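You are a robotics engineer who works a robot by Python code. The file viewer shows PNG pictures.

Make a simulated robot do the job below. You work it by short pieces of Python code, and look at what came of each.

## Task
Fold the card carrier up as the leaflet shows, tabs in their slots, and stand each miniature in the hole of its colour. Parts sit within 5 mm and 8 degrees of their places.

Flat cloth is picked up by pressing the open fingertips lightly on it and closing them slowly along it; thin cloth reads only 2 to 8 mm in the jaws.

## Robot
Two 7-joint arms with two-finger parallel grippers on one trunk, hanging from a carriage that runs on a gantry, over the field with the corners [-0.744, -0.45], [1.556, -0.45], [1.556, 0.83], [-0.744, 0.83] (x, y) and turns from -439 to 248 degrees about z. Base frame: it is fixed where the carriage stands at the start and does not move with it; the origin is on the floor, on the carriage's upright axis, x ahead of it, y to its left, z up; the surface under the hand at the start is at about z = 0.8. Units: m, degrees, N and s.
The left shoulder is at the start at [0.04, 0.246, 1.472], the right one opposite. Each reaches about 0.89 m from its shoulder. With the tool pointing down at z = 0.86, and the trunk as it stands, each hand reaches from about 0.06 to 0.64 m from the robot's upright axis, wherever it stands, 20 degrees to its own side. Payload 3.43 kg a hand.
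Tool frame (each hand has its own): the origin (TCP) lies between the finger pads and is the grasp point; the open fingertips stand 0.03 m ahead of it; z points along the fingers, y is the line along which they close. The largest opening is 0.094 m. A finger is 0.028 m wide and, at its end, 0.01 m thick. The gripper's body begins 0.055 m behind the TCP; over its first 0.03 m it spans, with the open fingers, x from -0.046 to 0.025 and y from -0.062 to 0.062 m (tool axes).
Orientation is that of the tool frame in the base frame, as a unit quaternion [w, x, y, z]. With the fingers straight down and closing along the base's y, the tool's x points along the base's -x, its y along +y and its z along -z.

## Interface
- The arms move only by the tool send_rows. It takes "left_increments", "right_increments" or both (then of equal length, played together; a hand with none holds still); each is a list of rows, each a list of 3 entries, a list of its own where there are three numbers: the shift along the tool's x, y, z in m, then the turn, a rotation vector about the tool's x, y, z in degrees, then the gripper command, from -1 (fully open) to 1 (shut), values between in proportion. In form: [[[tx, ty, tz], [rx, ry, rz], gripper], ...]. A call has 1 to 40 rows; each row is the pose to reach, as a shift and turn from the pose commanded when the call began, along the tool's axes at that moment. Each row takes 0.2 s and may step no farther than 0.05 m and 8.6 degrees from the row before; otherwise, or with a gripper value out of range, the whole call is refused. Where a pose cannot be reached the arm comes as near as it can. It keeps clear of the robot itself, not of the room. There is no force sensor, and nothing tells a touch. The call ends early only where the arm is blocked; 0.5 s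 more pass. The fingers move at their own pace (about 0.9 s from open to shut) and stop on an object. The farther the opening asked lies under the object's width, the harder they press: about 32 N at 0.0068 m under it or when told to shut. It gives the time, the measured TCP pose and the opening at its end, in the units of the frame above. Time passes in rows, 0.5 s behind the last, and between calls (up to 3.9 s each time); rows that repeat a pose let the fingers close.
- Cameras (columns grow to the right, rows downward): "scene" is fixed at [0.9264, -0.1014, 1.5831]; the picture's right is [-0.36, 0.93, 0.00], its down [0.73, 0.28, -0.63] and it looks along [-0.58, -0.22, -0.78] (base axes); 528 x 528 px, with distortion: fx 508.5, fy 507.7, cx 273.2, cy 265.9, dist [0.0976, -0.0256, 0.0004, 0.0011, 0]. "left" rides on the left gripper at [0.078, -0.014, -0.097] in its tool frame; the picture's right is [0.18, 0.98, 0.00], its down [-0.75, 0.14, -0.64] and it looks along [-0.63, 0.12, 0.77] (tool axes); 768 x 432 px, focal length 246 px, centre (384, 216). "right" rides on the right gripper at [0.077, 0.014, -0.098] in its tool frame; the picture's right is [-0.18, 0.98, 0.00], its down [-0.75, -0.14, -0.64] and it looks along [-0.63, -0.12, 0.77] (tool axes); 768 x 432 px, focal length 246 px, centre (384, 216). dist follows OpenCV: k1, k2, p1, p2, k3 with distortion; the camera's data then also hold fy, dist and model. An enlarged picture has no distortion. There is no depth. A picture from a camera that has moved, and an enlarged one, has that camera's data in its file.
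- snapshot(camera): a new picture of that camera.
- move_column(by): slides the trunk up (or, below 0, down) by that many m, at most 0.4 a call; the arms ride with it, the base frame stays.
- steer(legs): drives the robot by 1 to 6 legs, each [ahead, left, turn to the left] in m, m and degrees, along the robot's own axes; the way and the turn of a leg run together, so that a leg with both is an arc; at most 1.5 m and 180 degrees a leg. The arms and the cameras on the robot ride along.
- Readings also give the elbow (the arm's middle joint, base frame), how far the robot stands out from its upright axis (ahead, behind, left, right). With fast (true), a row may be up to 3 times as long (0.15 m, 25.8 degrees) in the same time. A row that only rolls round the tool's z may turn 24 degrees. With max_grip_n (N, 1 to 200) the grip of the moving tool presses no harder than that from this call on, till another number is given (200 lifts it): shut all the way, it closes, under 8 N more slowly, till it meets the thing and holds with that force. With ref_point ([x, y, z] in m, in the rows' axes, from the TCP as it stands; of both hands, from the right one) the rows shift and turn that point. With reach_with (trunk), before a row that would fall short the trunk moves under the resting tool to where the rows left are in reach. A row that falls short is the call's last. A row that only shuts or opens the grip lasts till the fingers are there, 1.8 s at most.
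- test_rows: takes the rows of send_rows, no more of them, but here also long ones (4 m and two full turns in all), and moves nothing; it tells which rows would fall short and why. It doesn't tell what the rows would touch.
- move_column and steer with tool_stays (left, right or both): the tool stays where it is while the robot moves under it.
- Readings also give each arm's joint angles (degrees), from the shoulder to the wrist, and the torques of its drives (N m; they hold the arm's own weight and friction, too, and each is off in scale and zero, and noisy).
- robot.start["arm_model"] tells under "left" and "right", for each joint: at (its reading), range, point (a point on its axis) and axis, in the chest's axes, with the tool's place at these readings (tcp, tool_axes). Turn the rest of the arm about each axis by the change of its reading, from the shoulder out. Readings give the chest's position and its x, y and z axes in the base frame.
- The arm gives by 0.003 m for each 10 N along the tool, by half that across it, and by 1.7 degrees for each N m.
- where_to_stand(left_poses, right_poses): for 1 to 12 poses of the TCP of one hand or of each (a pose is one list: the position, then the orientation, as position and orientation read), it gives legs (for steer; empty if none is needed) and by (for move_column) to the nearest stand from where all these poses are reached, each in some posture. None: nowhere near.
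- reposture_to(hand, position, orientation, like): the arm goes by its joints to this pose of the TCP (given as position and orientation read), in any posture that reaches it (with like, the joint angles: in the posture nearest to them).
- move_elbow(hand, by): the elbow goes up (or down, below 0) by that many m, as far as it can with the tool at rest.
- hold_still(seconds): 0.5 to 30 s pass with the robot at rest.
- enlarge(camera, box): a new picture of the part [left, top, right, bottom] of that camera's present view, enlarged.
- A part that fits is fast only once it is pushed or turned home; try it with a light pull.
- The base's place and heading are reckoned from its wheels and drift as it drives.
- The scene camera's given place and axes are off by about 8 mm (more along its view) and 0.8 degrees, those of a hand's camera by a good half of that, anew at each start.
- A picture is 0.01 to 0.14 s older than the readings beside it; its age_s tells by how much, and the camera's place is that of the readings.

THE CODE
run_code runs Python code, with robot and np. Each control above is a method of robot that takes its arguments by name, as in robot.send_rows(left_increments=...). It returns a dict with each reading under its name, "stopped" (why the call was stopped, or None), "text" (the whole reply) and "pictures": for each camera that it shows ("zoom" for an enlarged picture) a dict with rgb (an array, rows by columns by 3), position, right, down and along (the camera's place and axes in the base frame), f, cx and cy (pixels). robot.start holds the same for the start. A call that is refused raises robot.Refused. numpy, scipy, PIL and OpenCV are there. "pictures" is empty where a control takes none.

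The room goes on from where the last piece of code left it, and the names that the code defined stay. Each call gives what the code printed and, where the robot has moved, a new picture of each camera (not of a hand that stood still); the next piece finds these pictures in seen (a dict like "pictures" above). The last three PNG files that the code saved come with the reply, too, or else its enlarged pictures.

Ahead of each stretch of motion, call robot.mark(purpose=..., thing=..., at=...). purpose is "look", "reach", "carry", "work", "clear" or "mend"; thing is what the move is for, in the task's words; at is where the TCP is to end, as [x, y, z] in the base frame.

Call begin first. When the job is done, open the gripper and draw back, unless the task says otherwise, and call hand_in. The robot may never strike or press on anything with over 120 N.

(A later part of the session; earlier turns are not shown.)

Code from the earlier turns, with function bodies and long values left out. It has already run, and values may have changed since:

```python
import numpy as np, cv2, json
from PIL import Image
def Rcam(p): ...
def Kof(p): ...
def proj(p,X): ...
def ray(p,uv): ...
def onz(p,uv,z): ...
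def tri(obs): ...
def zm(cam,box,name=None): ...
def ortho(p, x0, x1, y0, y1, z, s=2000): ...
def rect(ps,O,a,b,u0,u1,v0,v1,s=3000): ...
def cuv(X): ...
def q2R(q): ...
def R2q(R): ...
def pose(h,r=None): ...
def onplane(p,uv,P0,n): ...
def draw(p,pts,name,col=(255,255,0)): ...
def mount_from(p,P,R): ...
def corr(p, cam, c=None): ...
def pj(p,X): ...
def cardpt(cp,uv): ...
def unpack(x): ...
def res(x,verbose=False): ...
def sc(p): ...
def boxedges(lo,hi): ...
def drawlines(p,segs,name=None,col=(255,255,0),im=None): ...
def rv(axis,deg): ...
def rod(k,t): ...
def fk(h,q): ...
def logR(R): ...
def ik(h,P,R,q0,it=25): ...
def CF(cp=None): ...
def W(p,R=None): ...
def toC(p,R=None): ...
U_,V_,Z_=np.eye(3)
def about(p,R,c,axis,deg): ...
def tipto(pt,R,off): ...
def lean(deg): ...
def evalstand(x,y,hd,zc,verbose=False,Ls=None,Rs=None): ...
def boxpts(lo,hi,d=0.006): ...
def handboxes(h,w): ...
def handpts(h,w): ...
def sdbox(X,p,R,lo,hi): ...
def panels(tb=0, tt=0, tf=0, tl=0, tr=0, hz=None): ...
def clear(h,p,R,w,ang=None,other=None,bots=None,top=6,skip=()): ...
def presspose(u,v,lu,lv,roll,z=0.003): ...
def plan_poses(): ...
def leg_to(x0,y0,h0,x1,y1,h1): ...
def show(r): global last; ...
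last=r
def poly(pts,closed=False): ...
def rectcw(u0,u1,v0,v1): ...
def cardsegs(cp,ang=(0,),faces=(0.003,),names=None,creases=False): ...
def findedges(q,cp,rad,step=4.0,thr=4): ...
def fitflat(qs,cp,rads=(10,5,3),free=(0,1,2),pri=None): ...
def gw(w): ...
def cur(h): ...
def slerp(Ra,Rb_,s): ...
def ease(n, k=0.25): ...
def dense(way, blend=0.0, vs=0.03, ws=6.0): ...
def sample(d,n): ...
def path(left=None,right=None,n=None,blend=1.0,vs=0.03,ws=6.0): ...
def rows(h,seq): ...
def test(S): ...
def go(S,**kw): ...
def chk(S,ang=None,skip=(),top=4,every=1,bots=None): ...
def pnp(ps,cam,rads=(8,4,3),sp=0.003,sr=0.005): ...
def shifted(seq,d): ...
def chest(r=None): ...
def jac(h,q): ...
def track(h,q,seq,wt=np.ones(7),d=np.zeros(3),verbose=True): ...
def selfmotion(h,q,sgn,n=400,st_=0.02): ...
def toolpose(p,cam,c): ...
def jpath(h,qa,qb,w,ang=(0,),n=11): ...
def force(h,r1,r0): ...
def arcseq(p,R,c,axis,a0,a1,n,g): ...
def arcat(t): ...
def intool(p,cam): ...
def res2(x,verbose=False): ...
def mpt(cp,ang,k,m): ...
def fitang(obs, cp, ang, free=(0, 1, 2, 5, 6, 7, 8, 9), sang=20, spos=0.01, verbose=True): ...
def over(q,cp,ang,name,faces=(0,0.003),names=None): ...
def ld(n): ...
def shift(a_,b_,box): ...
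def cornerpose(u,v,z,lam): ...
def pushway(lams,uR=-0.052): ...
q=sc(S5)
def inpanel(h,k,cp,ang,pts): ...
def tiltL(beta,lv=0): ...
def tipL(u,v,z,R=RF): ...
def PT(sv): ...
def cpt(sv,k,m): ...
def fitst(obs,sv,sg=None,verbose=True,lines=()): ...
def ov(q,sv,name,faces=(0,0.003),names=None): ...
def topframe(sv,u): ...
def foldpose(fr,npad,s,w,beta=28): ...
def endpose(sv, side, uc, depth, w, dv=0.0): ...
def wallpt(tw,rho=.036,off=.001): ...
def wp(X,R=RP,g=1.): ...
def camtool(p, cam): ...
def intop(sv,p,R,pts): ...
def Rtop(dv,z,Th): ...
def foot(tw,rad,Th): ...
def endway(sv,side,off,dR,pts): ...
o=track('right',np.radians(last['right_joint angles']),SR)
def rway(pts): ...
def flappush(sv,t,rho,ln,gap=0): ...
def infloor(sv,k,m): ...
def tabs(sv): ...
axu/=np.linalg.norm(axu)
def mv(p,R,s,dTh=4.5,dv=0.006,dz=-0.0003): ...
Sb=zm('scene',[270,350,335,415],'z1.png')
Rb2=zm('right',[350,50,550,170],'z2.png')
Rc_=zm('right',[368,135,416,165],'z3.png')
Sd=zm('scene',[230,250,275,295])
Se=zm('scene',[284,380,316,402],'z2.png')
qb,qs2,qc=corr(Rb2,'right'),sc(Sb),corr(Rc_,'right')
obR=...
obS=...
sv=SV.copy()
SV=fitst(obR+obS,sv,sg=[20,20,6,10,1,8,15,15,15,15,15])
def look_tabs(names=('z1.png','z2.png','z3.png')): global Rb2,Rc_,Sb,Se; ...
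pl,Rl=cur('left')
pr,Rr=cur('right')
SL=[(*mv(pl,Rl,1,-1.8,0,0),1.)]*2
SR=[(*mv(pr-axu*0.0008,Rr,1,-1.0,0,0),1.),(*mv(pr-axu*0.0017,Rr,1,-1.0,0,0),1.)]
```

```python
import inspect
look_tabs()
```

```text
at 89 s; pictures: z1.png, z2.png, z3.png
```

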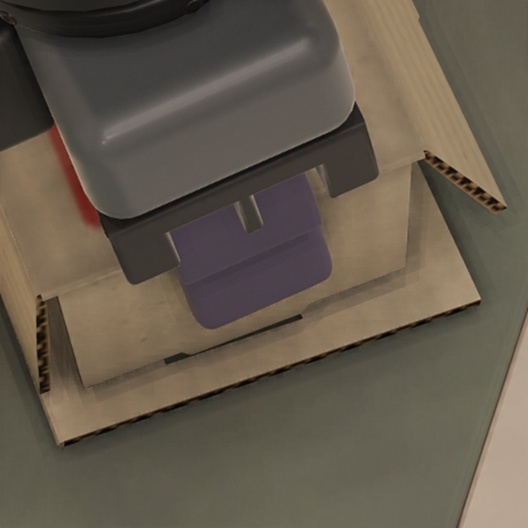

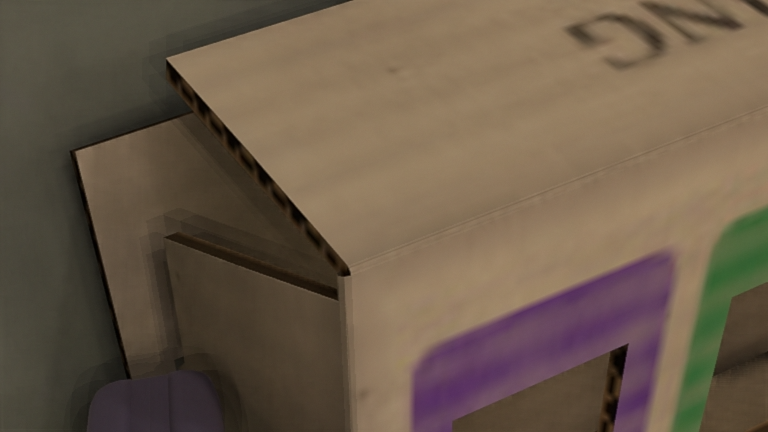

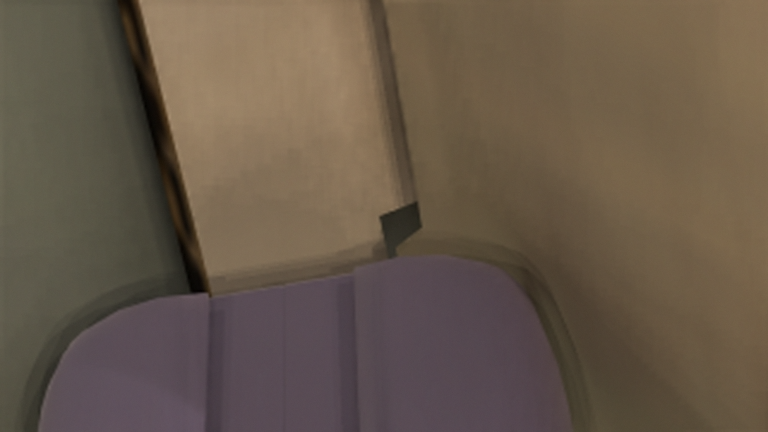

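```python
print('obR',obR)
qs=sc(Sb);qr=corr(Rb2,'right');qc=corr(Rc_,'right')
obs=[(qs,np.array(px,float),k,m) for px,k,m in [((508,207),'front',(130,-168.5,0)),((482,299),'floor',(140.5,90.3,3)),((61,442),'floor',(140.5,0,3)),((426,154),'top',(130,-125,1.5)),((40,296),'back',(130,-45,1.5)),((407,266),'endL',(173.5,-120,0)),((85,388),'endL',(173.5,-50,0)),((166,363),'floor',(132.25,25.3,3)),((303,317),'floor',(132.25,54.7,3))]]
obs+=[(qr,np.array(px,float),k,m) for px,k,m in [((75,152),'floor',(-140.5,90.3,3)),((168,59),'front',(-130,-168.5,0)),((166,238),'endR',(-173.5,-120,0)),((344,273),'top',(-130,-125,0)),((453,421),'top',(-115,-100,0)),((629,343),'top',(-85,-100,0)),((732,297),'top',(-65,-100,0))]]
obs+=[(qc,np.array(px,float),k,m) for px,k,m in [((380,217),'floor',(-132.25,54.7,3)),((421,228),'endR',(-173.5,-99,0)),((396,247),'endR',(-176.4,-97,0))]]
sv=fitst(obs,SV);tabs(sv)
ov(qc,sv,'o1.png');ov(qr,sv,'o2.png');ov(qs,sv,'o3.png')
```

```text
,  74,  60],
        [ 77,  74,  61],
        [ 78,  75,  61],
        ...,
        [137, 114,  89],
        [134, 112,  87],
        [127, 104,  79]],

       [[ 78,  75,  61],
        [ 78,  75,  62],
        [ 79,  76,  62],
        ...,
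        [135, 113,  89],
        [136, 114,  90],
        [134, 112,  89]],

       [[ 80,  77,  63],
        [ 81,  78,  64],
        [ 81,  77,  63],
        ...,
        [135, 112,  88],
        [136, 114,  91],
        [135, 114,  90]],

       ...,

       [[ 75,  71,  59],
        [ 76,  72,  60],
        [ 78,  74,  62],
        ...,
        [ 48,  33,  18],
        [ 50,  35,  21],
        [ 51,  37,  22]],

       [[ 74,  70,  58],
        [ 75,  71,  59],
        [ 77,  73,  61],
        ...,
        [ 48,  34,  19],
        [ 49,  35,  21],
        [ 48,  33,  20]],

       [[ 77,  72,  60],
        [ 76,  71,  58],
        [ 77,  74,  60],
        ...,
        [ 49,  35,  20],
        [ 49,  33,  20],
        [ 50,  33,  21]]], shape=(432, 768, 3), dtype=uint8)}, (436, 422), 'top', (-115, -100, 0)), ({'position': array([ 0.2907, -0.3294,  0.9423]), 'right': array([0.8173, 0.4178, 0.3968]), 'down': array([ 0.2073, -0.8557,  0.4741]), 'along': array([ 0.5376, -0.3052, -0.786 ]), 'f': 886.1, 'cx': 146.4, 'cy': 597.6, 'age_s': 0.035, 'rgb': array([[[ 77,  74,  60],
        [ 77,  74,  61],
        [ 78,  75,  61],
        ...,
        [137, 114,  89],
        [134, 112,  87],
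        [127, 104,  79]],

       [[ 78,  75,  61],
        [ 78,  75,  62],
        [ 79,  76,  62],
        ...,
        [135, 113,  89],
        [136, 114,  90],
        [134, 112,  89]],

       [[ 80,  77,  63],
        [ 81,  78,  64],
        [ 81,  77,  63],
        ...,
        [135, 112,  88],
        [136, 114,  91],
        [135, 114,  90]],

       ...,

       [[ 75,  71,  59],
        [ 76,  72,  60],
        [ 78,  74,  62],
        ...,
        [ 48,  33,  18],
        [ 50,  35,  21],
        [ 51,  37,  22]],

       [[ 74,  70,  58],
        [ 75,  71,  59],
        [ 77,  73,  61],
        ...,
        [ 48,  34,  19],
        [ 49,  35,  21],
        [ 48,  33,  20]],

       [[ 77,  72,  60],
        [ 76,  71,  58],
        [ 77,  74,  60],
        ...,
        [ 49,  35,  20],
        [ 49,  33,  20],
        [ 50,  33,  21]]], shape=(432, 768, 3), dtype=uint8)}, (616, 343), 'top', (-85, -100, 0)), ({'position': array([ 0.2907, -0.3294,  0.9423]), 'right': array([0.8173, 0.4178, 0.3968]), 'down': array([ 0.2073, -0.8557,  0.4741]), 'along': array([ 0.5376, -0.3052, -0.786 ]), 'f': 886.1, 'cx': 146.4, 'cy': 597.6, 'age_s': 0.035, 'rgb': array([[[ 77,  74,  60],
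        [ 77,  74,  61],
        [ 78,  75,  61],
        ...,
        [137, 114,  89],
        [134, 112,  87],
        [127, 104,  79]],

       [[ 78,  75,  61],
        [ 78,  75,  62],
        [ 79,  76,  62],
        ...,
        [135, 113,  89],
        [136, 114,  90],
        [134, 112,  89]],

       [[ 80,  77,  63],
        [ 81,  78,  64],
        [ 81,  77,  63],
        ...,
        [135, 112,  88],
        [136, 114,  91],
        [135, 114,  90]],

       ...,

       [[ 75,  71,  59],
        [ 76,  72,  60],
        [ 78,  74,  62],
        ...,
        [ 48,  33,  18],
        [ 50,  35,  21],
        [ 51,  37,  22]],

       [[ 74,  70,  58],
        [ 75,  71,  59],
        [ 77,  73,  61],
        ...,
        [ 48,  34,  19],
        [ 49,  35,  21],
        [ 48,  33,  20]],

       [[ 77,  72,  60],
        [ 76,  71,  58],
        [ 77,  74,  60],
        ...,
        [ 49,  35,  20],
        [ 49,  33,  20],
        [ 50,  33,  21]]], shape=(432, 768, 3), dtype=uint8)}, (720, 298), 'top', (-65, -100, 0)), ({'position': array([ 0.2907, -0.3294,  0.9423]), 'right': array([0.8173, 0.4178, 0.3968]), 'down': array([ 0.2073, -0.8557,  0.4741]), 'along': array([ 0.5376, -0.3052, -0.786 ]), 'f': 3544.5, 'cx': 268.8, 'cy': 1166.4, 'age_s': 0.035, 'rgb': array([[[ 95,  92,  73],
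        [ 96,  92,  74],
        [ 96,  92,  77],
        ...,
        [126, 105,  79],
        [128, 107,  81],
        [128, 107,  81]],

       [[ 96,  91,  74],
        [ 96,  91,  75],
        [ 93,  89,  74],
        ...,
        [128, 106,  79],
        [127, 106,  79],
        [127, 106,  80]],

       [[ 95,  90,  74],
        [ 94,  90,  75],
        [ 93,  90,  75],
        ...,
        [129, 107,  79],
        [129, 108,  81],
        [128, 108,  81]],

       ...,

       [[ 83,  78,  64],
        [ 83,  79,  65],
        [ 84,  80,  66],
        ...,
        [ 93,  79,  58],
        [ 92,  77,  57],
        [ 93,  78,  58]],

       [[ 83,  78,  64],
        [ 83,  79,  65],
        [ 83,  79,  64],
        ...,
        [ 93,  79,  58],
        [ 93,  78,  57],
        [ 92,  77,  57]],

       [[ 83,  78,  64],
        [ 82,  78,  64],
        [ 83,  80,  65],
        ...,
        [ 93,  79,  57],
        [ 93,  78,  57],
        [ 92,  76,  56]]], shape=(432, 768, 3), dtype=uint8)}, (327, 194), 'floor', (-132.25, 54.7, 3)), ({'position': array([ 0.2907, -0.3294,  0.9423]), 'right': array([0.8173, 0.4178, 0.3968]), 'down': array([ 0.2073, -0.8557,  0.4741]), 'along': array([ 0.5376, -0.3052, -0.786 ]), 'f': 3544.5, 'cx': 268.8, 'cy': 1166.4, 'age_s': 0.035, 'rgb': array([[[ 95,  92,  73],
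        [ 96,  92,  74],
        [ 96,  92,  77],
        ...,
        [126, 105,  79],
        [128, 107,  81],
        [128, 107,  81]],

       [[ 96,  91,  74],
        [ 96,  91,  75],
        [ 93,  89,  74],
        ...,
        [128, 106,  79],
        [127, 106,  79],
        [127, 106,  80]],

       [[ 95,  90,  74],
        [ 94,  90,  75],
        [ 93,  90,  75],
        ...,
        [129, 107,  79],
        [129, 108,  81],
        [128, 108,  81]],

       ...,

       [[ 83,  78,  64],
        [ 83,  79,  65],
        [ 84,  80,  66],
        ...,
        [ 93,  79,  58],
        [ 92,  77,  57],
        [ 93,  78,  58]],

       [[ 83,  78,  64],
        [ 83,  79,  65],
        [ 83,  79,  64],
        ...,
        [ 93,  79,  58],
        [ 93,  78,  57],
        [ 92,  77,  57]],

       [[ 83,  78,  64],
        [ 82,  78,  64],
        [ 83,  80,  65],
        ...,
        [ 93,  79,  57],
        [ 93,  78,  57],
        [ 92,  76,  56]]], shape=(432, 768, 3), dtype=uint8)}, (432, 203), 'endR', (-173.5, -99, 0)), ({'position': array([ 0.2907, -0.3294,  0.9423]), 'right': array([0.8173, 0.4178, 0.3968]), 'down': array([ 0.2073, -0.8557,  0.4741]), 'along': array([ 0.5376, -0.3052, -0.786 ]), 'f': 3544.5, 'cx': 268.8, 'cy': 1166.4, 'age_s': 0.035, 'rgb': array([[[ 95,  92,  73],
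        [ 96,  92,  74],
        [ 96,  92,  77],
        ...,
        [126, 105,  79],
        [128, 107,  81],
        [128, 107,  81]],

       [[ 96,  91,  74],
        [ 96,  91,  75],
        [ 93,  89,  74],
        ...,
        [128, 106,  79],
        [127, 106,  79],
        [127, 106,  80]],

       [[ 95,  90,  74],
        [ 94,  90,  75],
        [ 93,  90,  75],
        ...,
        [129, 107,  79],
        [129, 108,  81],
        [128, 108,  81]],

       ...,

       [[ 83,  78,  64],
        [ 83,  79,  65],
        [ 84,  80,  66],
        ...,
        [ 93,  79,  58],
        [ 92,  77,  57],
        [ 93,  78,  58]],

       [[ 83,  78,  64],
        [ 83,  79,  65],
        [ 83,  79,  64],
        ...,
        [ 93,  79,  58],
        [ 93,  78,  57],
        [ 92,  77,  57]],

       [[ 83,  78,  64],
        [ 82,  78,  64],
        [ 83,  80,  65],
        ...,
        [ 93,  79,  57],
        [ 93,  78,  57],
        [ 92,  76,  56]]], shape=(432, 768, 3), dtype=uint8)}, (413, 216), 'endR', (-176.4, -97, 0))]
res mm [0.9 0.1 0.5 0.3 0.1 0.2 0.5 0.2 0.2 0.1 0.9 0.8 0.5 0.4 0.5 0.6 0.4 0.2 0.2] []
state [ 0.1 19.6  2.7  0.  -0.2  1.2 88.2 86.7 67.5 89.6 88.9] 
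sd    [0.4 0.3 0.4 0.6 0.3 0.1 0.6 0.4 0.6 0.6 0.5]
endL [130.3  30.6   2.7]
endL [130.3  54.5   4.9]
endR [-130.9   30.6    2.8]
endR [-130.9   54.5    4.9]
front [70.  99.7 12.5]
at 89 s; pictures: o1.png, o2.png, o3.png
```

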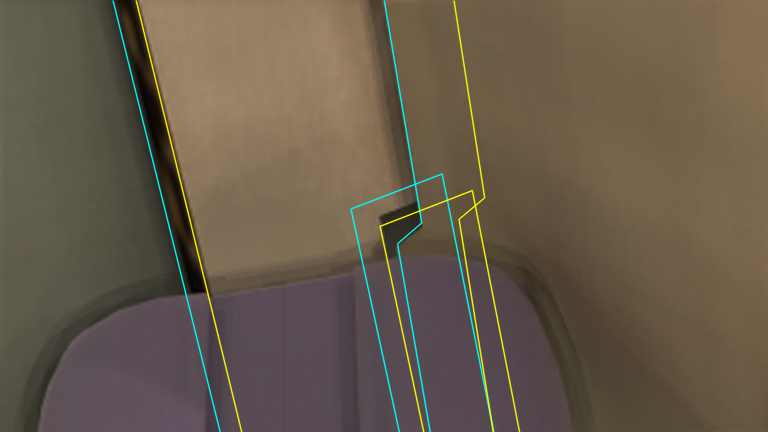

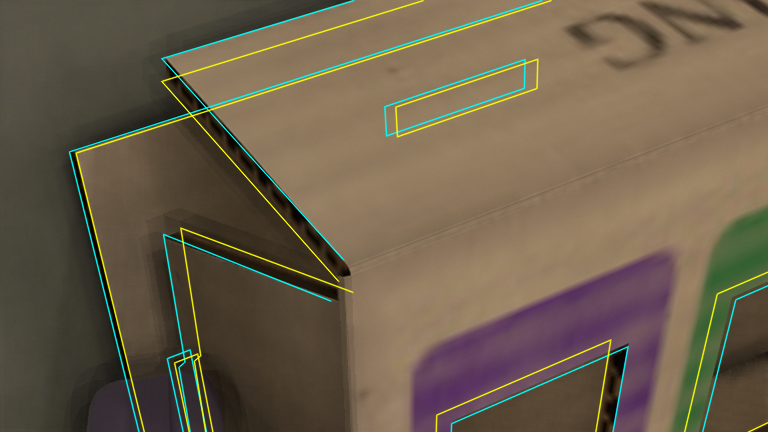

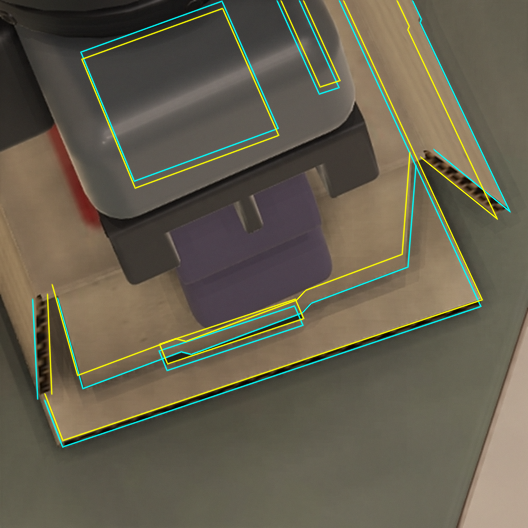

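```python
SV=sv
pl,Rl=cur('left');pr,Rr=cur('right')
robot.mark(purpose='work',thing='card carrier: end tabs into their slots',at=list(W(mv(pl,Rl,1,2.4,.0005,0)[0])))
S={'left':[],'right':[]}
for s,du in((0,.0008),(0,.0012),(.3,.0012),(.65,.0012),(1,.0012)):
    S['left'].append((*mv(pl,Rl,s,2.4,.0005,0),1.0));S['right'].append((*mv(pr+axu*du,Rr,s,2.4,.0005,0),1.0))
rprev=last
r=go(S)
look_tabs()
print(force('left',r,rprev).round(1),force('right',r,rprev).round(1))
```

```text
t 90.2 stopped None
left card [120.4  57.4  62.9] dev mm [ 0.9 -0.6  1.8] deg [-0.3 -0.1  0. ] w 0.0148 q [-10.4, 8.1, -58.6, 85.4, 9.9, -82.9, 36.9] tq [0.78, -3.77, -1.18, 6.88, -0.59, -0.1, -0.07]
right card [-155.    55.6   37.7] dev mm [ 1.  -1.4  0.9] deg [-0.1  0.2  0.1] w 0.0001 q [-42.3, 30.8, -8.1, 92.1, -38.8, -21.0, 65.3] tq [-4.03, 5.56, 0.83, 5.39, -0.69, 0.53, 0.0]
chest [0.4517, -0.1055, 1.5219] [0.4522, -0.1071, -36.4]
[-0.3  0.9  1.4] [ 0.9 -0.5 -1.9]
at 90 s; pictures: scene, z1.png, z2.png, z3.png
```

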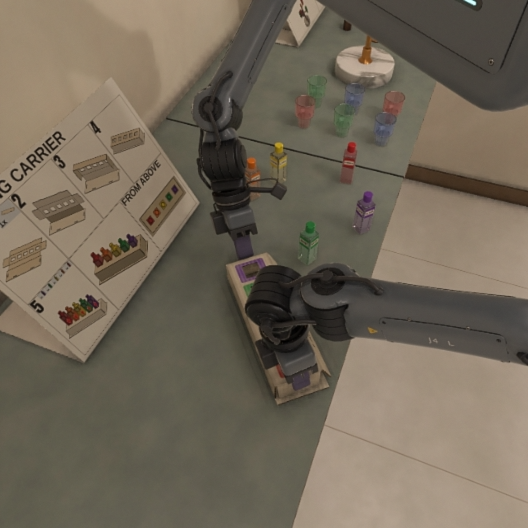

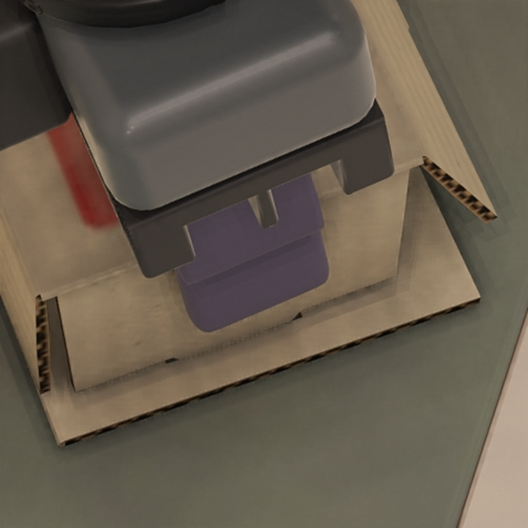

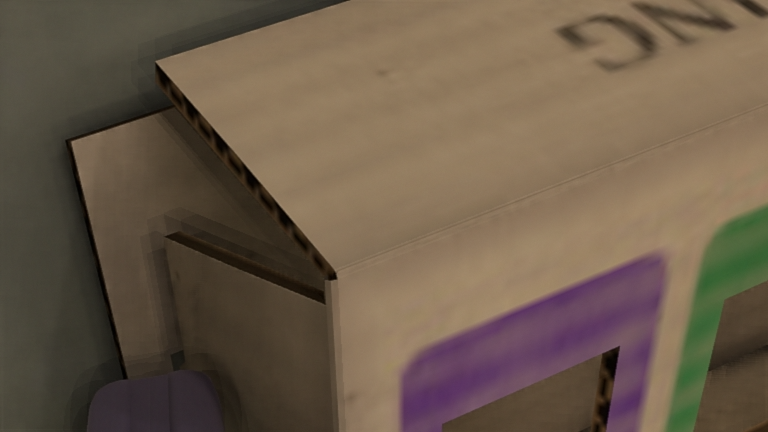

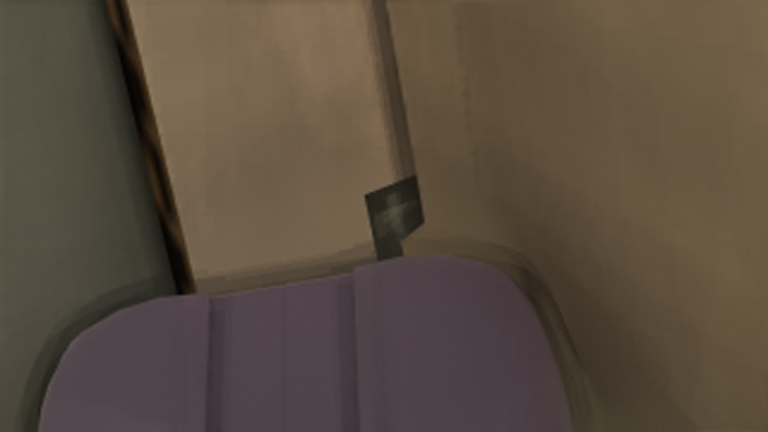

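```python
qs=sc(Sb);qr=corr(Rb2,'right');qc=corr(Rc_,'right')
obs=[(qs,np.array(px,float),k,m) for px,k,m in [((497,216),'front',(130,-168.5,0)),((481,299),'floor',(140.5,90.3,3)),((61,442),'floor',(140.5,0,3)),((424,159),'top',(130,-125,1.5)),((40,296),'back',(130,-45,1.5)),((397,275),'endL',(173.5,-120,0)),((75,390),'endL',(173.5,-50,0)),((165,362),'floor',(132.25,25.3,3)),((302,317),'floor',(132.25,54.7,3))]]
obs+=[(qr,np.array(px,float),k,m) for px,k,m in [((71,141),'floor',(-140.5,90.3,3)),((157,62),'front',(-130,-168.5,0)),((166,237),'endR',(-173.5,-120,0)),((333,276),'top',(-130,-125,0)),((442,423),'top',(-115,-100,0)),((620,346),'top',(-85,-100,0)),((724,299),'top',(-65,-100,0))]]
obs+=[(qc,np.array(px,float),k,m) for px,k,m in [((365,195),'floor',(-132.25,54.7,3)),((425,221),'endR',(-173.5,-99,0)),((401,241),'endR',(-176.4,-97,0))]]
sv=fitst(obs,SV);tabs(sv);print(sv[6]+sv[7])
ov(qc,sv,'o1.png');ov(qr,sv,'o2.png');ov(qs,sv,'o3.png')
```

```text
res mm [0.5 0.5 0.8 0.3 0.2 0.2 0.5 0.4 0.1 0.4 0.4 0.5 0.4 0.  0.3 0.3 0.2 0.1 0.1] []
state [-0.8 18.7  1.1 -1.2 -0.1  1.8 86.7 89.4 67.1 89.2 90.2] 
sd    [0.4 0.3 0.4 0.6 0.3 0.1 0.6 0.4 0.6 0.6 0.5]
endL [130.6  28.5   2. ]
endL [130.6  52.4   3.7]
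endR [-129.9   28.5    2. ]
endR [-129.9   52.4    3.7]
front [70.  98.1 10.4]
176.09479568726522
at 90 s; pictures: o1.png, o2.png, o3.png
```

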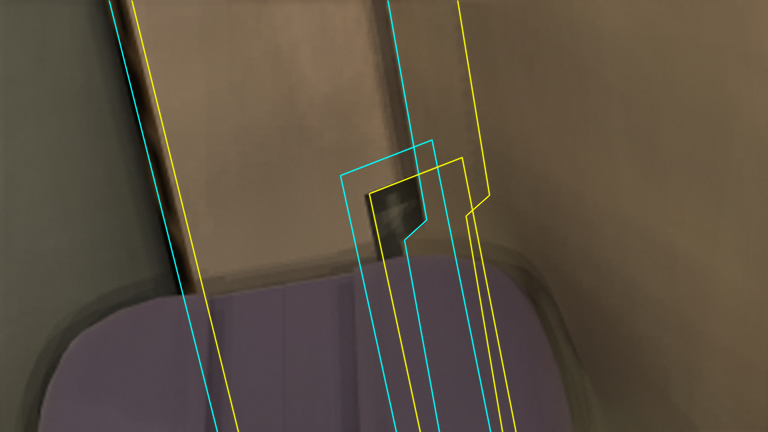

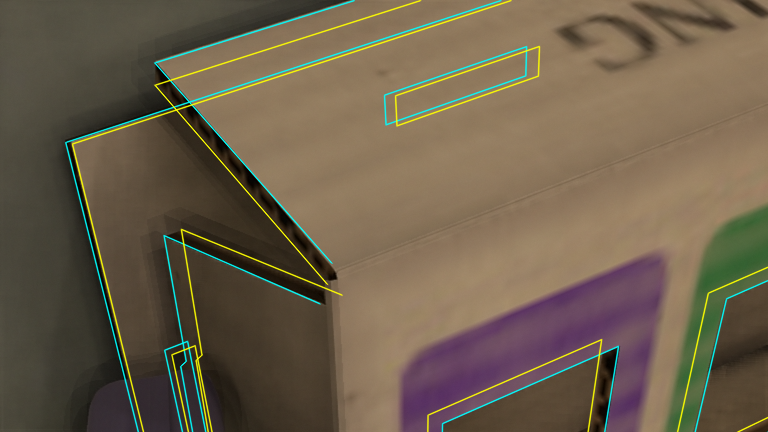

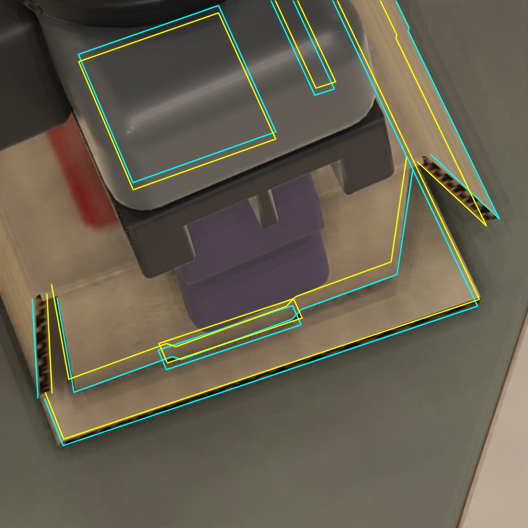

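```python
SV=sv
pl,Rl=cur('left');pr,Rr=cur('right')
a_=(1.3,.0008,-.0008)
robot.mark(purpose='work',thing='card carrier: end tabs into their slots',at=list(W(mv(pl,Rl,1,*a_)[0])))
S={'left':[],'right':[]}
for s in (.5,1):
    S['left'].append((*mv(pl,Rl,s,*a_),1.0));S['right'].append((*mv(pr,Rr,s,*a_),1.0))
rprev=last
r=go(S)
look_tabs()
print(force('left',r,rprev).round(1),force('right',r,rprev).round(1))
```

```text
t 90.9 stopped None
left card [119.4  59.6  61.3] dev mm [0.  0.5 1.9] deg [-0.3 -0.2 -0.1] w 0.0148 q [-10.0, 9.1, -60.2, 85.9, 10.8, -81.7, 37.7] tq [-0.17, -2.4, -0.72, 5.99, -0.27, 0.16, 0.14]
right card [-154.4   57.3   35.4] dev mm [ 1.6 -0.4  0.3] deg [0.3 0.1 0.3] w 0.0001 q [-42.8, 30.6, -8.2, 92.1, -37.3, -20.5, 63.9] tq [-4.75, 5.1, 0.38, 4.72, -0.81, 0.54, -0.02]
chest [0.4516, -0.1057, 1.522] [0.4522, -0.1071, -36.4]
[ 0.6 -0.8 -3.9] [ 0.7  0.6 -2. ]
at 91 s; pictures: scene, z1.png, z2.png, z3.png
```

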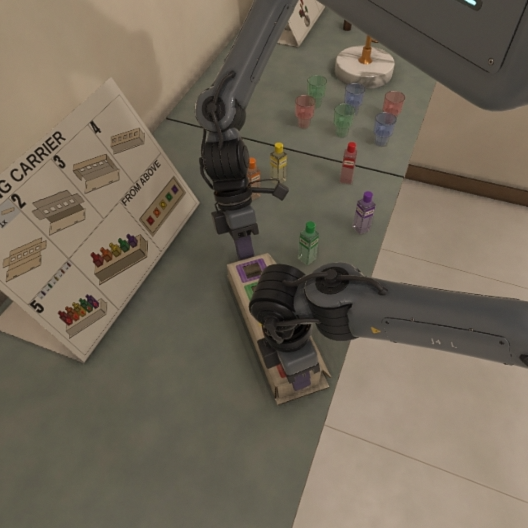

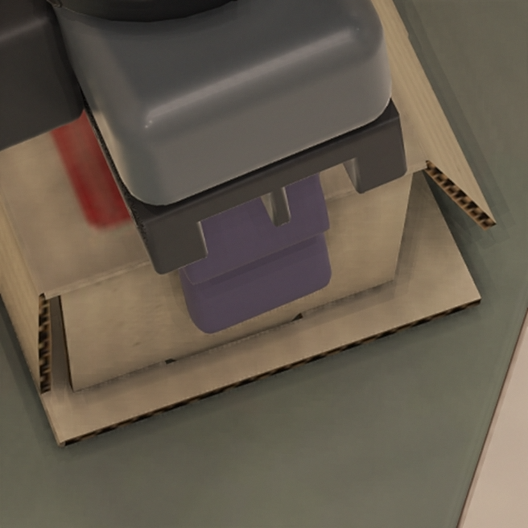

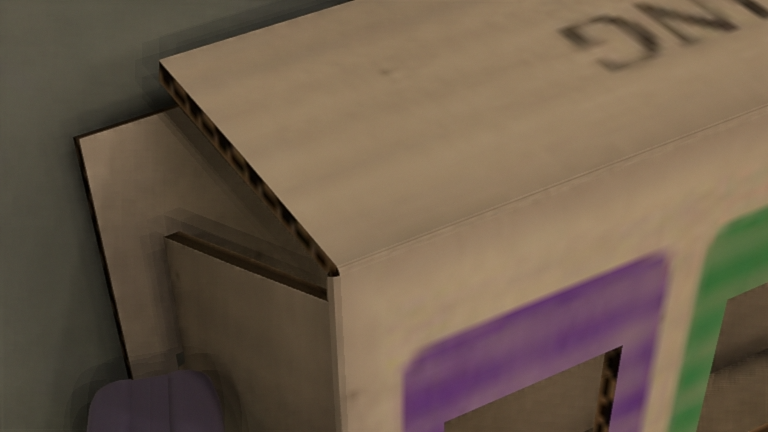

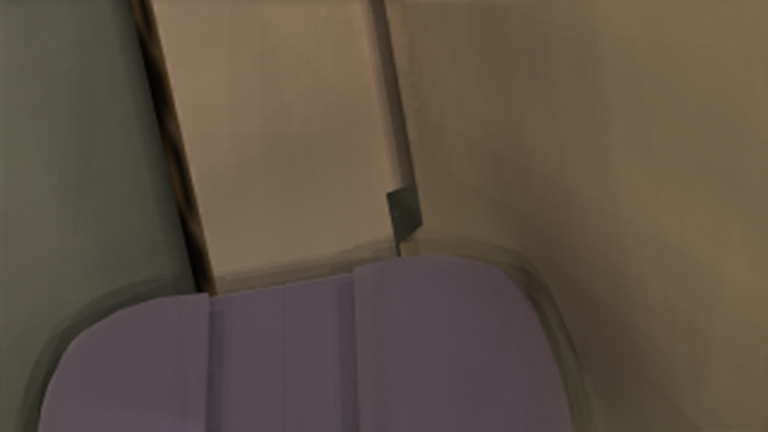

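```python
qs=sc(Sb);qr=corr(Rb2,'right');qc=corr(Rc_,'right')
obs=[(qs,np.array(px,float),k,m) for px,k,m in [((496,224),'front',(130,-168.5,0)),((482,300),'floor',(140.5,90.3,3)),((61,443),'floor',(140.5,0,3)),((428,162),'top',(130,-125,1.5)),((42,294),'back',(130,-45,1.5)),((394,279),'endL',(173.5,-120,0)),((73,391),'endL',(173.5,-50,0)),((165,362),'floor',(132.25,25.3,3)),((302,318),'floor',(132.25,54.7,3))]]
obs+=[(qr,np.array(px,float),k,m) for px,k,m in [((78,138),'floor',(-140.5,90.3,3)),((161,61),'front',(-130,-168.5,0)),((166,237),'endR',(-173.5,-120,0)),((336,274),'top',(-130,-125,0)),((445,423),'top',(-115,-100,0)),((622,346),'top',(-85,-100,0)),((728,299),'top',(-65,-100,0))]]
obs+=[(qc,np.array(px,float),k,m) for px,k,m in [((386,193),'floor',(-132.25,54.7,3)),((424,223),'endR',(-173.5,-99,0)),((400,241),'endR',(-176.4,-97,0))]]
sv=fitst(obs,SV);tabs(sv);print(sv[6]+sv[7])
Se=zm('right',[384,141,402,157],'z4.png');ov(corr(Se,'right'),sv,'o1.png')
Sc=zm('scene',[284,383,314,403],'z5.png')
```

```text
res mm [0.3 0.5 1.  0.3 0.1 0.2 0.3 0.4 0.  0.4 0.4 0.5 0.5 0.1 0.2 0.2 0.1 0.1 0.1] []
state [-0.8 19.3  1.3 -1.2 -0.1  1.5 87.5 89.9 67.3 89.5 89.5] 
sd    [0.4 0.3 0.4 0.6 0.3 0.1 0.6 0.4 0.6 0.6 0.5]
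endL [130.4  28.1   1.4]
endL [130.4  52.1   2.5]
endR [-130.4   28.1    1.4]
endR [-130.4   52.1    2.5]
front [70.  97.8  8.2]
177.3568989425233
at 91 s; pictures: z4.png, o1.png, z5.png
```

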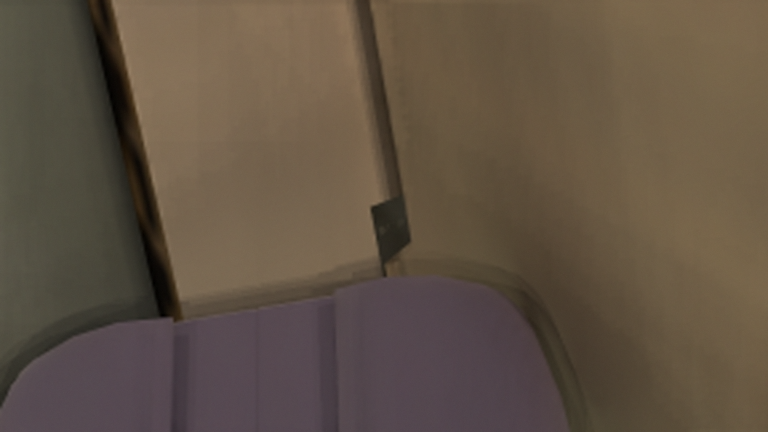

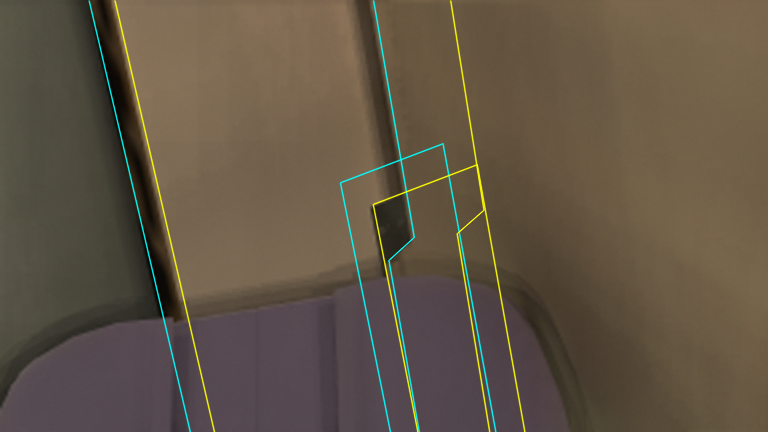

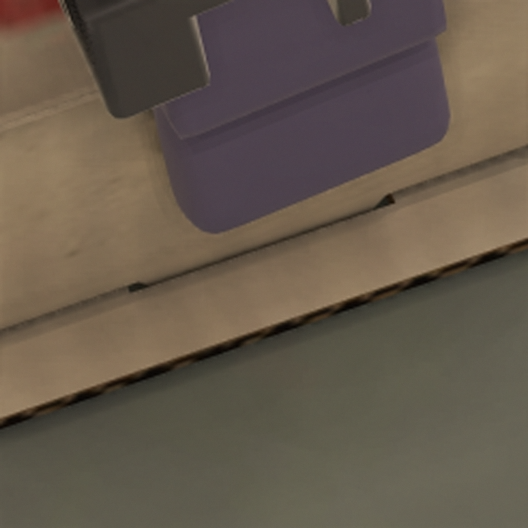

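```python
SV=sv
def frontpush(sv,t,u=-25,rho=31,ln=10,gap=0):
    s=np.array(sv,float);s[8]=t
    c=cpt(s,'front',(u,-125-rho,-gap))
    T=PT(s)['floor'][1];yaw=np.degrees(np.arctan2(T[1,0],T[0,0]))
    R=rv(Z_,yaw)@lean(ln)
    return tipto(c,R,[-.014,0,.0303]),R
for t in (67,75,85,88,90,92):
    s=SV.copy();s[8]=t;print(t,(frontpush(SV,t)[0]*1000).round(1),infloor(s,'front',(70,-171.4,1.5)).round(1),infloor(s,'front',(70,-171.4,3)).round(1))
pr,Rr=cur('right')
pA,RA=frontpush(SV,67,gap=6)
way=[(pr-Rr[:,2]*.045+V_*.005,Rr,1.),(np.array([-.115,.10,.098]),slerp(Rr,RA,.5),1.),(pA+np.array([-.012,.003,.04]),RA,1.),(pA,RA,1.)]
S=path(right=way)
for t in (71,76,80.5,84,86.5,88): S['right'].append((*frontpush(SV,t),1.))
print(len(S['right']));test(S);chk(S,top=6)
```

```text
67 [-28.8 130.8  49.7] [70.  98.   8.3] [70.  96.7  7.7]
75 [-28.7 126.8  47.9] [70.  92.   5.9] [70.  90.6  5.5]
85 [-28.6 121.6  46.6] [70.  84.1  4.2] [70.  82.6  4. ]
88 [-28.5 120.   46.4] [70.  81.7  3.9] [70.  80.2  3.8]
90 [-28.5 118.9  46.3] [70.  80.1  3.8] [70.  78.6  3.7]
92 [-28.5 117.8  46.2] [70.  78.5  3.7] [70.  77.   3.7]
16
every row is in reach
right 16 [((12.0, 0), ('tip-', 'table')), ((14.4, 15), ('tip+', 'table')), ((33.5, 0), ('fin-', 'table')), ((39.8, 0), ('fin+', 'table')), ((48.5, 0), ('cam', 'green')), ((49.5, 9), ('body', 'left.cam'))]
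at 91 s; pictures: scene
```

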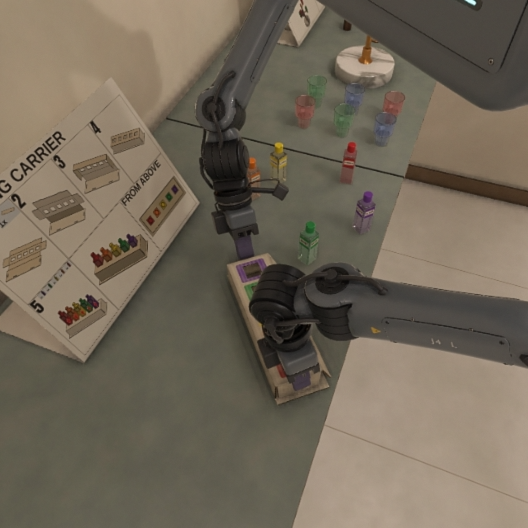

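```python
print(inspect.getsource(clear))
for i,(p,R,g) in enumerate(S['right']):
    print(i,(p*1000).round(0),((p+R[:,2]*.0303)*1000).round(0),[(round(d,1),n,k) for d,n,k in clear('right',p,R,0,SV,('left',*cur('left'),.0148/2),top=3,skip=('table',))])
q=np.radians(last['right_joint angles'])
o=track('right',q,S['right']);print(np.degrees(o[5][0]).round(),np.degrees(o[-1][0]).round(),o[-1][1])
```

```text
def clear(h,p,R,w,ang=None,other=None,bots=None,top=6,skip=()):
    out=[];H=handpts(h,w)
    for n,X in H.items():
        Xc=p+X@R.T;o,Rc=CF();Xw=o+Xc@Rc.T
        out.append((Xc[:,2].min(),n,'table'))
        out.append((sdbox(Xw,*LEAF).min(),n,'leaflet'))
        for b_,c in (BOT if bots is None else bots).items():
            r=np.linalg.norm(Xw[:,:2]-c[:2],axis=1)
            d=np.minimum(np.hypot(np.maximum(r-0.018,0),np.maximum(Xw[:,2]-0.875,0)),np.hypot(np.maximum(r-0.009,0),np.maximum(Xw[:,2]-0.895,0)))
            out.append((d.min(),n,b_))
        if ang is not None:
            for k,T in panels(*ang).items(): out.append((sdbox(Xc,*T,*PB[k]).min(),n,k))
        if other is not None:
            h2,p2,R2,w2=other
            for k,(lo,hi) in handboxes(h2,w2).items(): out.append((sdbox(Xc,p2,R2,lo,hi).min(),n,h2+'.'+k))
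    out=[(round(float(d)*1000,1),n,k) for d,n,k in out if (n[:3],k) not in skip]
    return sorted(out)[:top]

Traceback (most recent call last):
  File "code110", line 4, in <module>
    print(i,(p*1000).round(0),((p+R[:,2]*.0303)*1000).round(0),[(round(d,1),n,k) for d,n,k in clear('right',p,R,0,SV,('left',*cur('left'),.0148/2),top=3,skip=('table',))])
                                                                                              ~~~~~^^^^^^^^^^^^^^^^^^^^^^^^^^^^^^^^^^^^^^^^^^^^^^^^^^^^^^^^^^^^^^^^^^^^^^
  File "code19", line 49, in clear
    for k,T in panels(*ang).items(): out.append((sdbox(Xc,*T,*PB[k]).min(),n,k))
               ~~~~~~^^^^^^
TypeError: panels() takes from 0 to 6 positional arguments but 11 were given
at 91 s; pictures: none, as the robot has not moved
```

```python
src=inspect.getsource(clear).replace("panels(*ang).items()","(PT(ang) if len(ang)==11 else panels(*ang)).items()")
exec(src)
for i,(p,R,g) in enumerate(S['right']):
    print(i,(p*1000).round(0),((p+R[:,2]*.0303)*1000).round(0),[(round(d,1),n,k) for d,n,k in clear('right',p,R,0,SV,('left',*cur('left'),.0148/2),top=3)])
q=np.radians(last['right_joint angles'])
o=track('right',q,S['right']);print(np.degrees(o[5][0]).round(),np.degrees(o[-1][0]).round(),o[-1][1])
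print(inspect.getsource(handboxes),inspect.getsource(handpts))
```

```text
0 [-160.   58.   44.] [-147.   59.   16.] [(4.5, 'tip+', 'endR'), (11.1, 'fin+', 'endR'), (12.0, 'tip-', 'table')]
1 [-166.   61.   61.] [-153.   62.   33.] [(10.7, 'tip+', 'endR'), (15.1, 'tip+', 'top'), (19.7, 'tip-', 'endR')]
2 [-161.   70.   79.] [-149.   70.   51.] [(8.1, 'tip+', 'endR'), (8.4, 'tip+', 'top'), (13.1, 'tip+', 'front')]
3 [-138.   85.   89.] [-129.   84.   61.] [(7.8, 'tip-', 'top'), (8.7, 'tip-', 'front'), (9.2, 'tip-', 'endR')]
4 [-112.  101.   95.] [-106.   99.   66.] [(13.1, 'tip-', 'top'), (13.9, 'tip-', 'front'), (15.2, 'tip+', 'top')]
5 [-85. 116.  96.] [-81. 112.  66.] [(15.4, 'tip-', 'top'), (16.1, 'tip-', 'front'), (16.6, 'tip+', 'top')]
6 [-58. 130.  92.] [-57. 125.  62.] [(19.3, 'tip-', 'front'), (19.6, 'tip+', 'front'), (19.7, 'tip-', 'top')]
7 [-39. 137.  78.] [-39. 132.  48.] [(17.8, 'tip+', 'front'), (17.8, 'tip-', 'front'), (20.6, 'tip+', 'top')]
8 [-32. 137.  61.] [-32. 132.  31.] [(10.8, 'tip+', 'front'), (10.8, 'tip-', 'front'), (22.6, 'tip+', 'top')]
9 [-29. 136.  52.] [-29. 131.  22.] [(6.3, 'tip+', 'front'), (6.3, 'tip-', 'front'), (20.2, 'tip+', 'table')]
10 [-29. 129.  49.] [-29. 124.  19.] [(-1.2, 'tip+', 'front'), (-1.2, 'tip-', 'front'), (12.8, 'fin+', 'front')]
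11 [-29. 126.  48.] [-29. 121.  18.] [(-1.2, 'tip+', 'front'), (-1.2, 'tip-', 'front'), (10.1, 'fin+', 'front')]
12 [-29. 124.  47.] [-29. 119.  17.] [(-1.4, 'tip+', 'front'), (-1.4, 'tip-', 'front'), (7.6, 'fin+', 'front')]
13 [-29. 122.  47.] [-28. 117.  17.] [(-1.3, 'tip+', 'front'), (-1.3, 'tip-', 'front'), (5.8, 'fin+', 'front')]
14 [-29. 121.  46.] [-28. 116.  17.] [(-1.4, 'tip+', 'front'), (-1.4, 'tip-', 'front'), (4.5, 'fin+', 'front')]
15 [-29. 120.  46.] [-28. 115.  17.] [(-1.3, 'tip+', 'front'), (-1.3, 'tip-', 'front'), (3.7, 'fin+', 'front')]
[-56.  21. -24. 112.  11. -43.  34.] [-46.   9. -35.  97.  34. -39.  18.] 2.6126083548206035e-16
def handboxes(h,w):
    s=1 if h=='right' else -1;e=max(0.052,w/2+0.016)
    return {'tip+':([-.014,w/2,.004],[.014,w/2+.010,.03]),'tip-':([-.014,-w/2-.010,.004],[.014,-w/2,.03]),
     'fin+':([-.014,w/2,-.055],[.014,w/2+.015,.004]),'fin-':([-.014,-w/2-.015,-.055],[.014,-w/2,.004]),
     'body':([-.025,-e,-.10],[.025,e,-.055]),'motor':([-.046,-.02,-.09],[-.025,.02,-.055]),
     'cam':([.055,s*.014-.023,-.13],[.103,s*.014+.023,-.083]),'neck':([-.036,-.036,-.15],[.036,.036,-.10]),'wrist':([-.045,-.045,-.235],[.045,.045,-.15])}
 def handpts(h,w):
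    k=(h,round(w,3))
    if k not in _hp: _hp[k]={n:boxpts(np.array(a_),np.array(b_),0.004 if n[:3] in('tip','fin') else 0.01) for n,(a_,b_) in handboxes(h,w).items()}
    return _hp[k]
at 91 s; pictures: none, as the robot has not moved
```

```python
way=[(pr-Rr[:,2]*.052+V_*.005,Rr,1.),(np.array([-.12,.10,.103]),slerp(Rr,RA,.5),1.),(pA+np.array([-.012,.003,.045]),RA,1.),(pA,RA,1.)]
S=path(right=way,n=11)
for t in (70,75,80,84,86.5,88): S['right'].append((*frontpush(SV,t),1.))
robot.mark(purpose='work',thing='card carrier: front flap folded in',at=list(W(S['right'][-1][0])))
rprev=last
r=go(S)
Sb=zm('scene',[270,350,335,415],'z1.png')
Rp=robot.snapshot(camera='right')['pictures']['right'];Lp=robot.snapshot(camera='left')['pictures']['left']
Image.fromarray(Rp['rgb']).save('z2.png');Image.fromarray(Lp['rgb']).save('z3.png')
```

```text
t 94.6 stopped None
left card [119.   59.4  61.2] dev mm [-0.4  0.3  1.8] deg [-0.2 -0.1  0.6] w 0.0148 q [-10.1, 8.9, -60.0, 85.8, 11.0, -81.7, 38.0] tq [-0.69, -2.02, 0.07, 6.47, -0.59, -0.23, -0.36]
right card [-27.6 119.7  47. ] dev mm [ 1.  -0.3  0.6] deg [0.2 0.2 0.3] w 0.0001 q [-46.6, 8.3, -34.6, 97.0, 34.6, -39.8, 16.0] tq [-6.36, -0.52, -3.06, 6.5, -0.05, 0.47, 0.04]
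chest [0.4515, -0.1056, 1.5219] [0.4522, -0.1071, -36.4]
at 95 s; pictures: scene, right, z1.png, z2.png, z3.png
```

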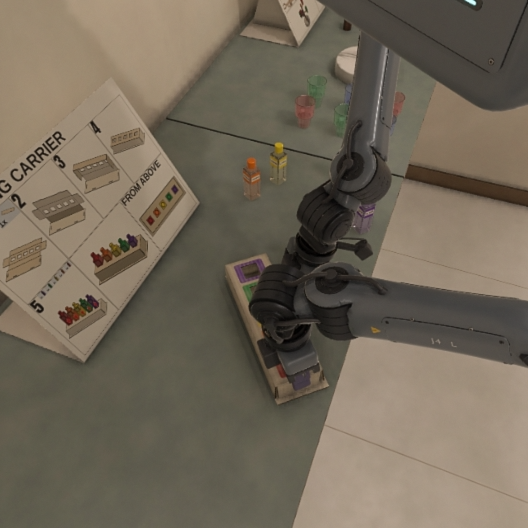

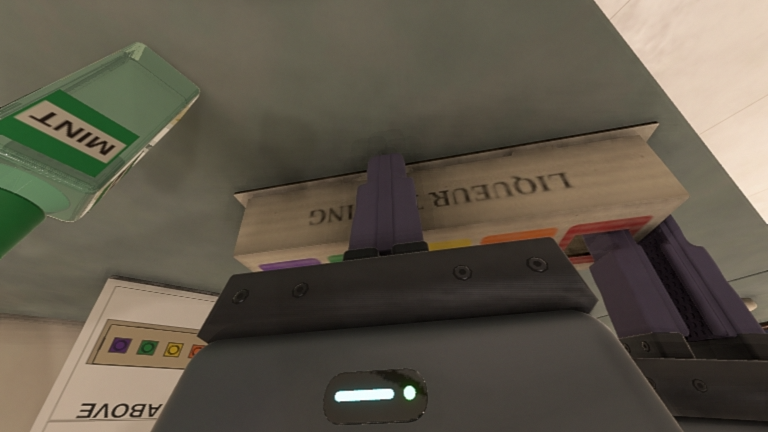

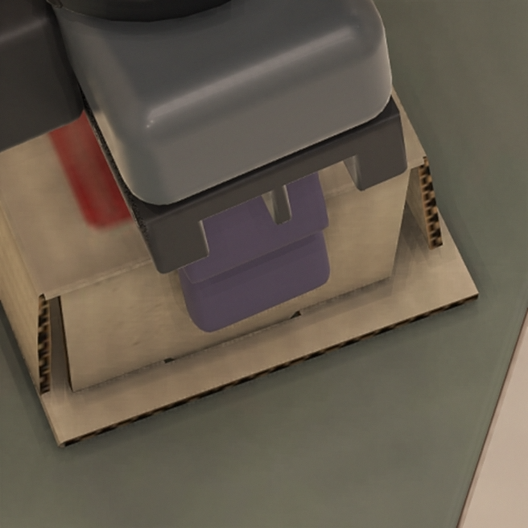

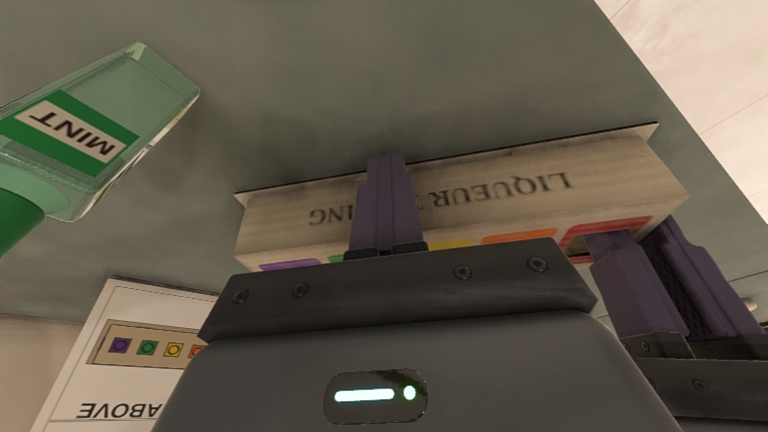

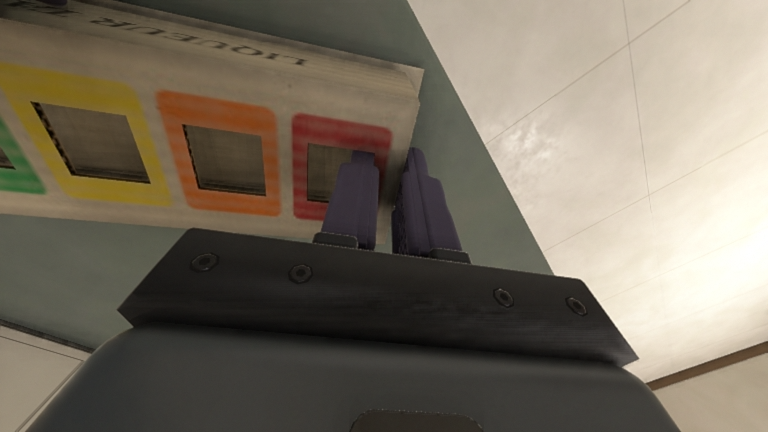

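```python
Ra1=zm('right',[225,150,353,222],'z1.png');Ra2=zm('right',[480,110,672,218],'z2.png');La1=zm('left',[180,10,436,154],'z3.png')
```

```text
at 95 s; pictures: z1.png, z2.png, z3.png
```

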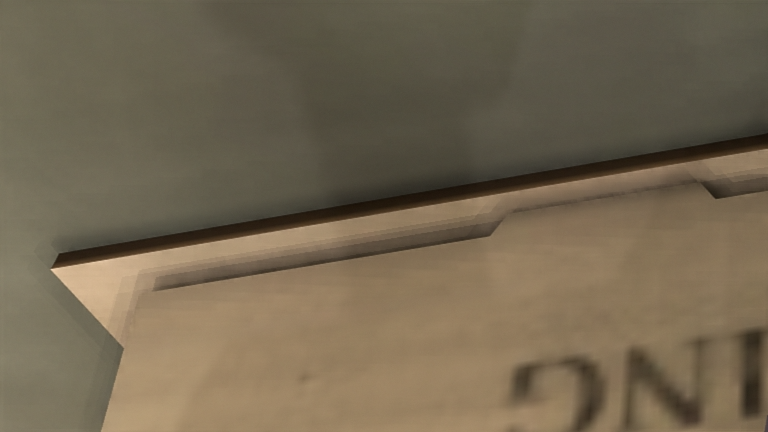

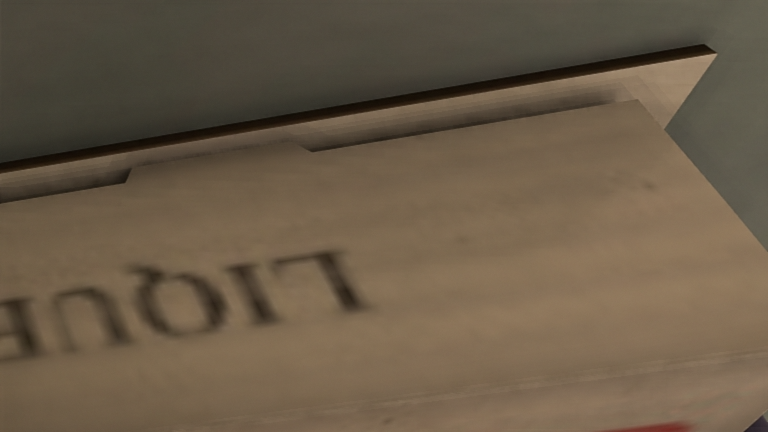

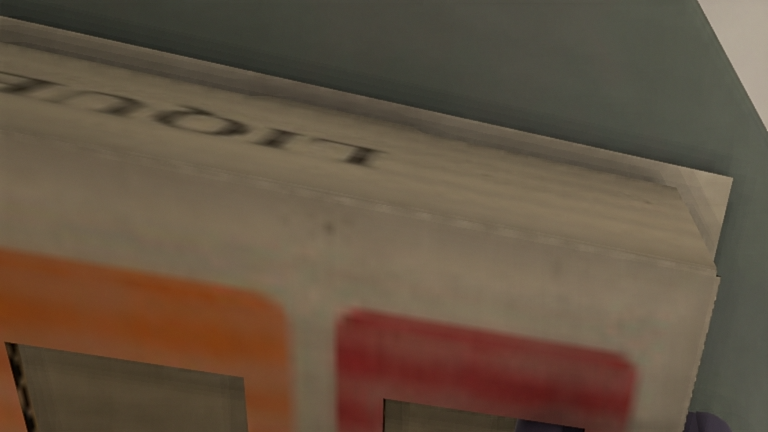

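```python
qs=sc(Sb);q1=corr(Ra1,'right');q2=corr(Ra2,'right');ql=corr(La1,'left')
A=lambda q,l:[(q,np.array(px,float),k,m) for px,k,m in l]
obs=A(qs,[((442,244),'front',(130,-168.5,0)),((479,295),'floor',(140.5,90.3,3)),((61,443),'floor',(140.5,0,3)),((425,159),'top',(130,-125,1.5)),((42,294),'back',(130,-45,1.5)),((392,277),'endL',(173.5,-120,0)),((73,391),'endL',(173.5,-50,0)),((164,361),'floor',(132.25,25.3,3)),((300,315),'floor',(132.25,54.7,3))])
obs+=A(q1,[((52,268),'floor',(-140.5,90.3,3)),((139,292),'front',(-130,-168.5,0)),((490,236),'front',(-84,-168.5,0)),((507,213),'front',(-82,-171.4,0)),((699,181),'front',(-58,-171.4,0)),((716,198),'front',(-56,-168.5,0))])
obs+=A(q2,[((717,53),'floor',(140.5,90.3,3)),((638,99),'front',(130,-168.5,0)),((312,151),'front',(84,-168.5,0)),((296,141),'front',(82,-171.4,0)),((131,168),'front',(58,-171.4,0)),((125,183),'front',(56,-168.5,0))])
obs+=A(ql,[((733,177),'floor',(140.5,90.3,3)),((676,187),'front',(130,-168.5,0))])
sv=fitst(obs,np.r_[SV[:8],87,SV[9:]]);tabs(sv);print(sv[6]+sv[7])
ov(q1,sv,'o1.png');ov(q2,sv,'o2.png');ov(qs,sv,'o3.png')
```

```text
res mm [1.2 0.3 0.8 0.4 0.7 0.1 0.5 0.8 0.5 0.4 0.3 0.7 0.5 0.7 0.9 0.9 0.4 0.6 1.3 0.4 0.6 1.5 2.1] []
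state [ 0.1 16.9  0.8 -1.2 -0.4  2.6 88.2 90.1 82.1 90.2 89.5] 
sd    [ 0.2  0.3  0.6  0.5  0.1  0.1  0.6  0.5  0.6  0.6 15. ]
endL [129.9  27.9   0.9]
endL [129.9  51.9   1.6]
endR [-130.4   27.9    0.9]
endR [-130.4   51.9    1.6]
front [70.  86.3  3.1]
178.32990194530956
at 95 s; pictures: o1.png, o2.png, o3.png
```

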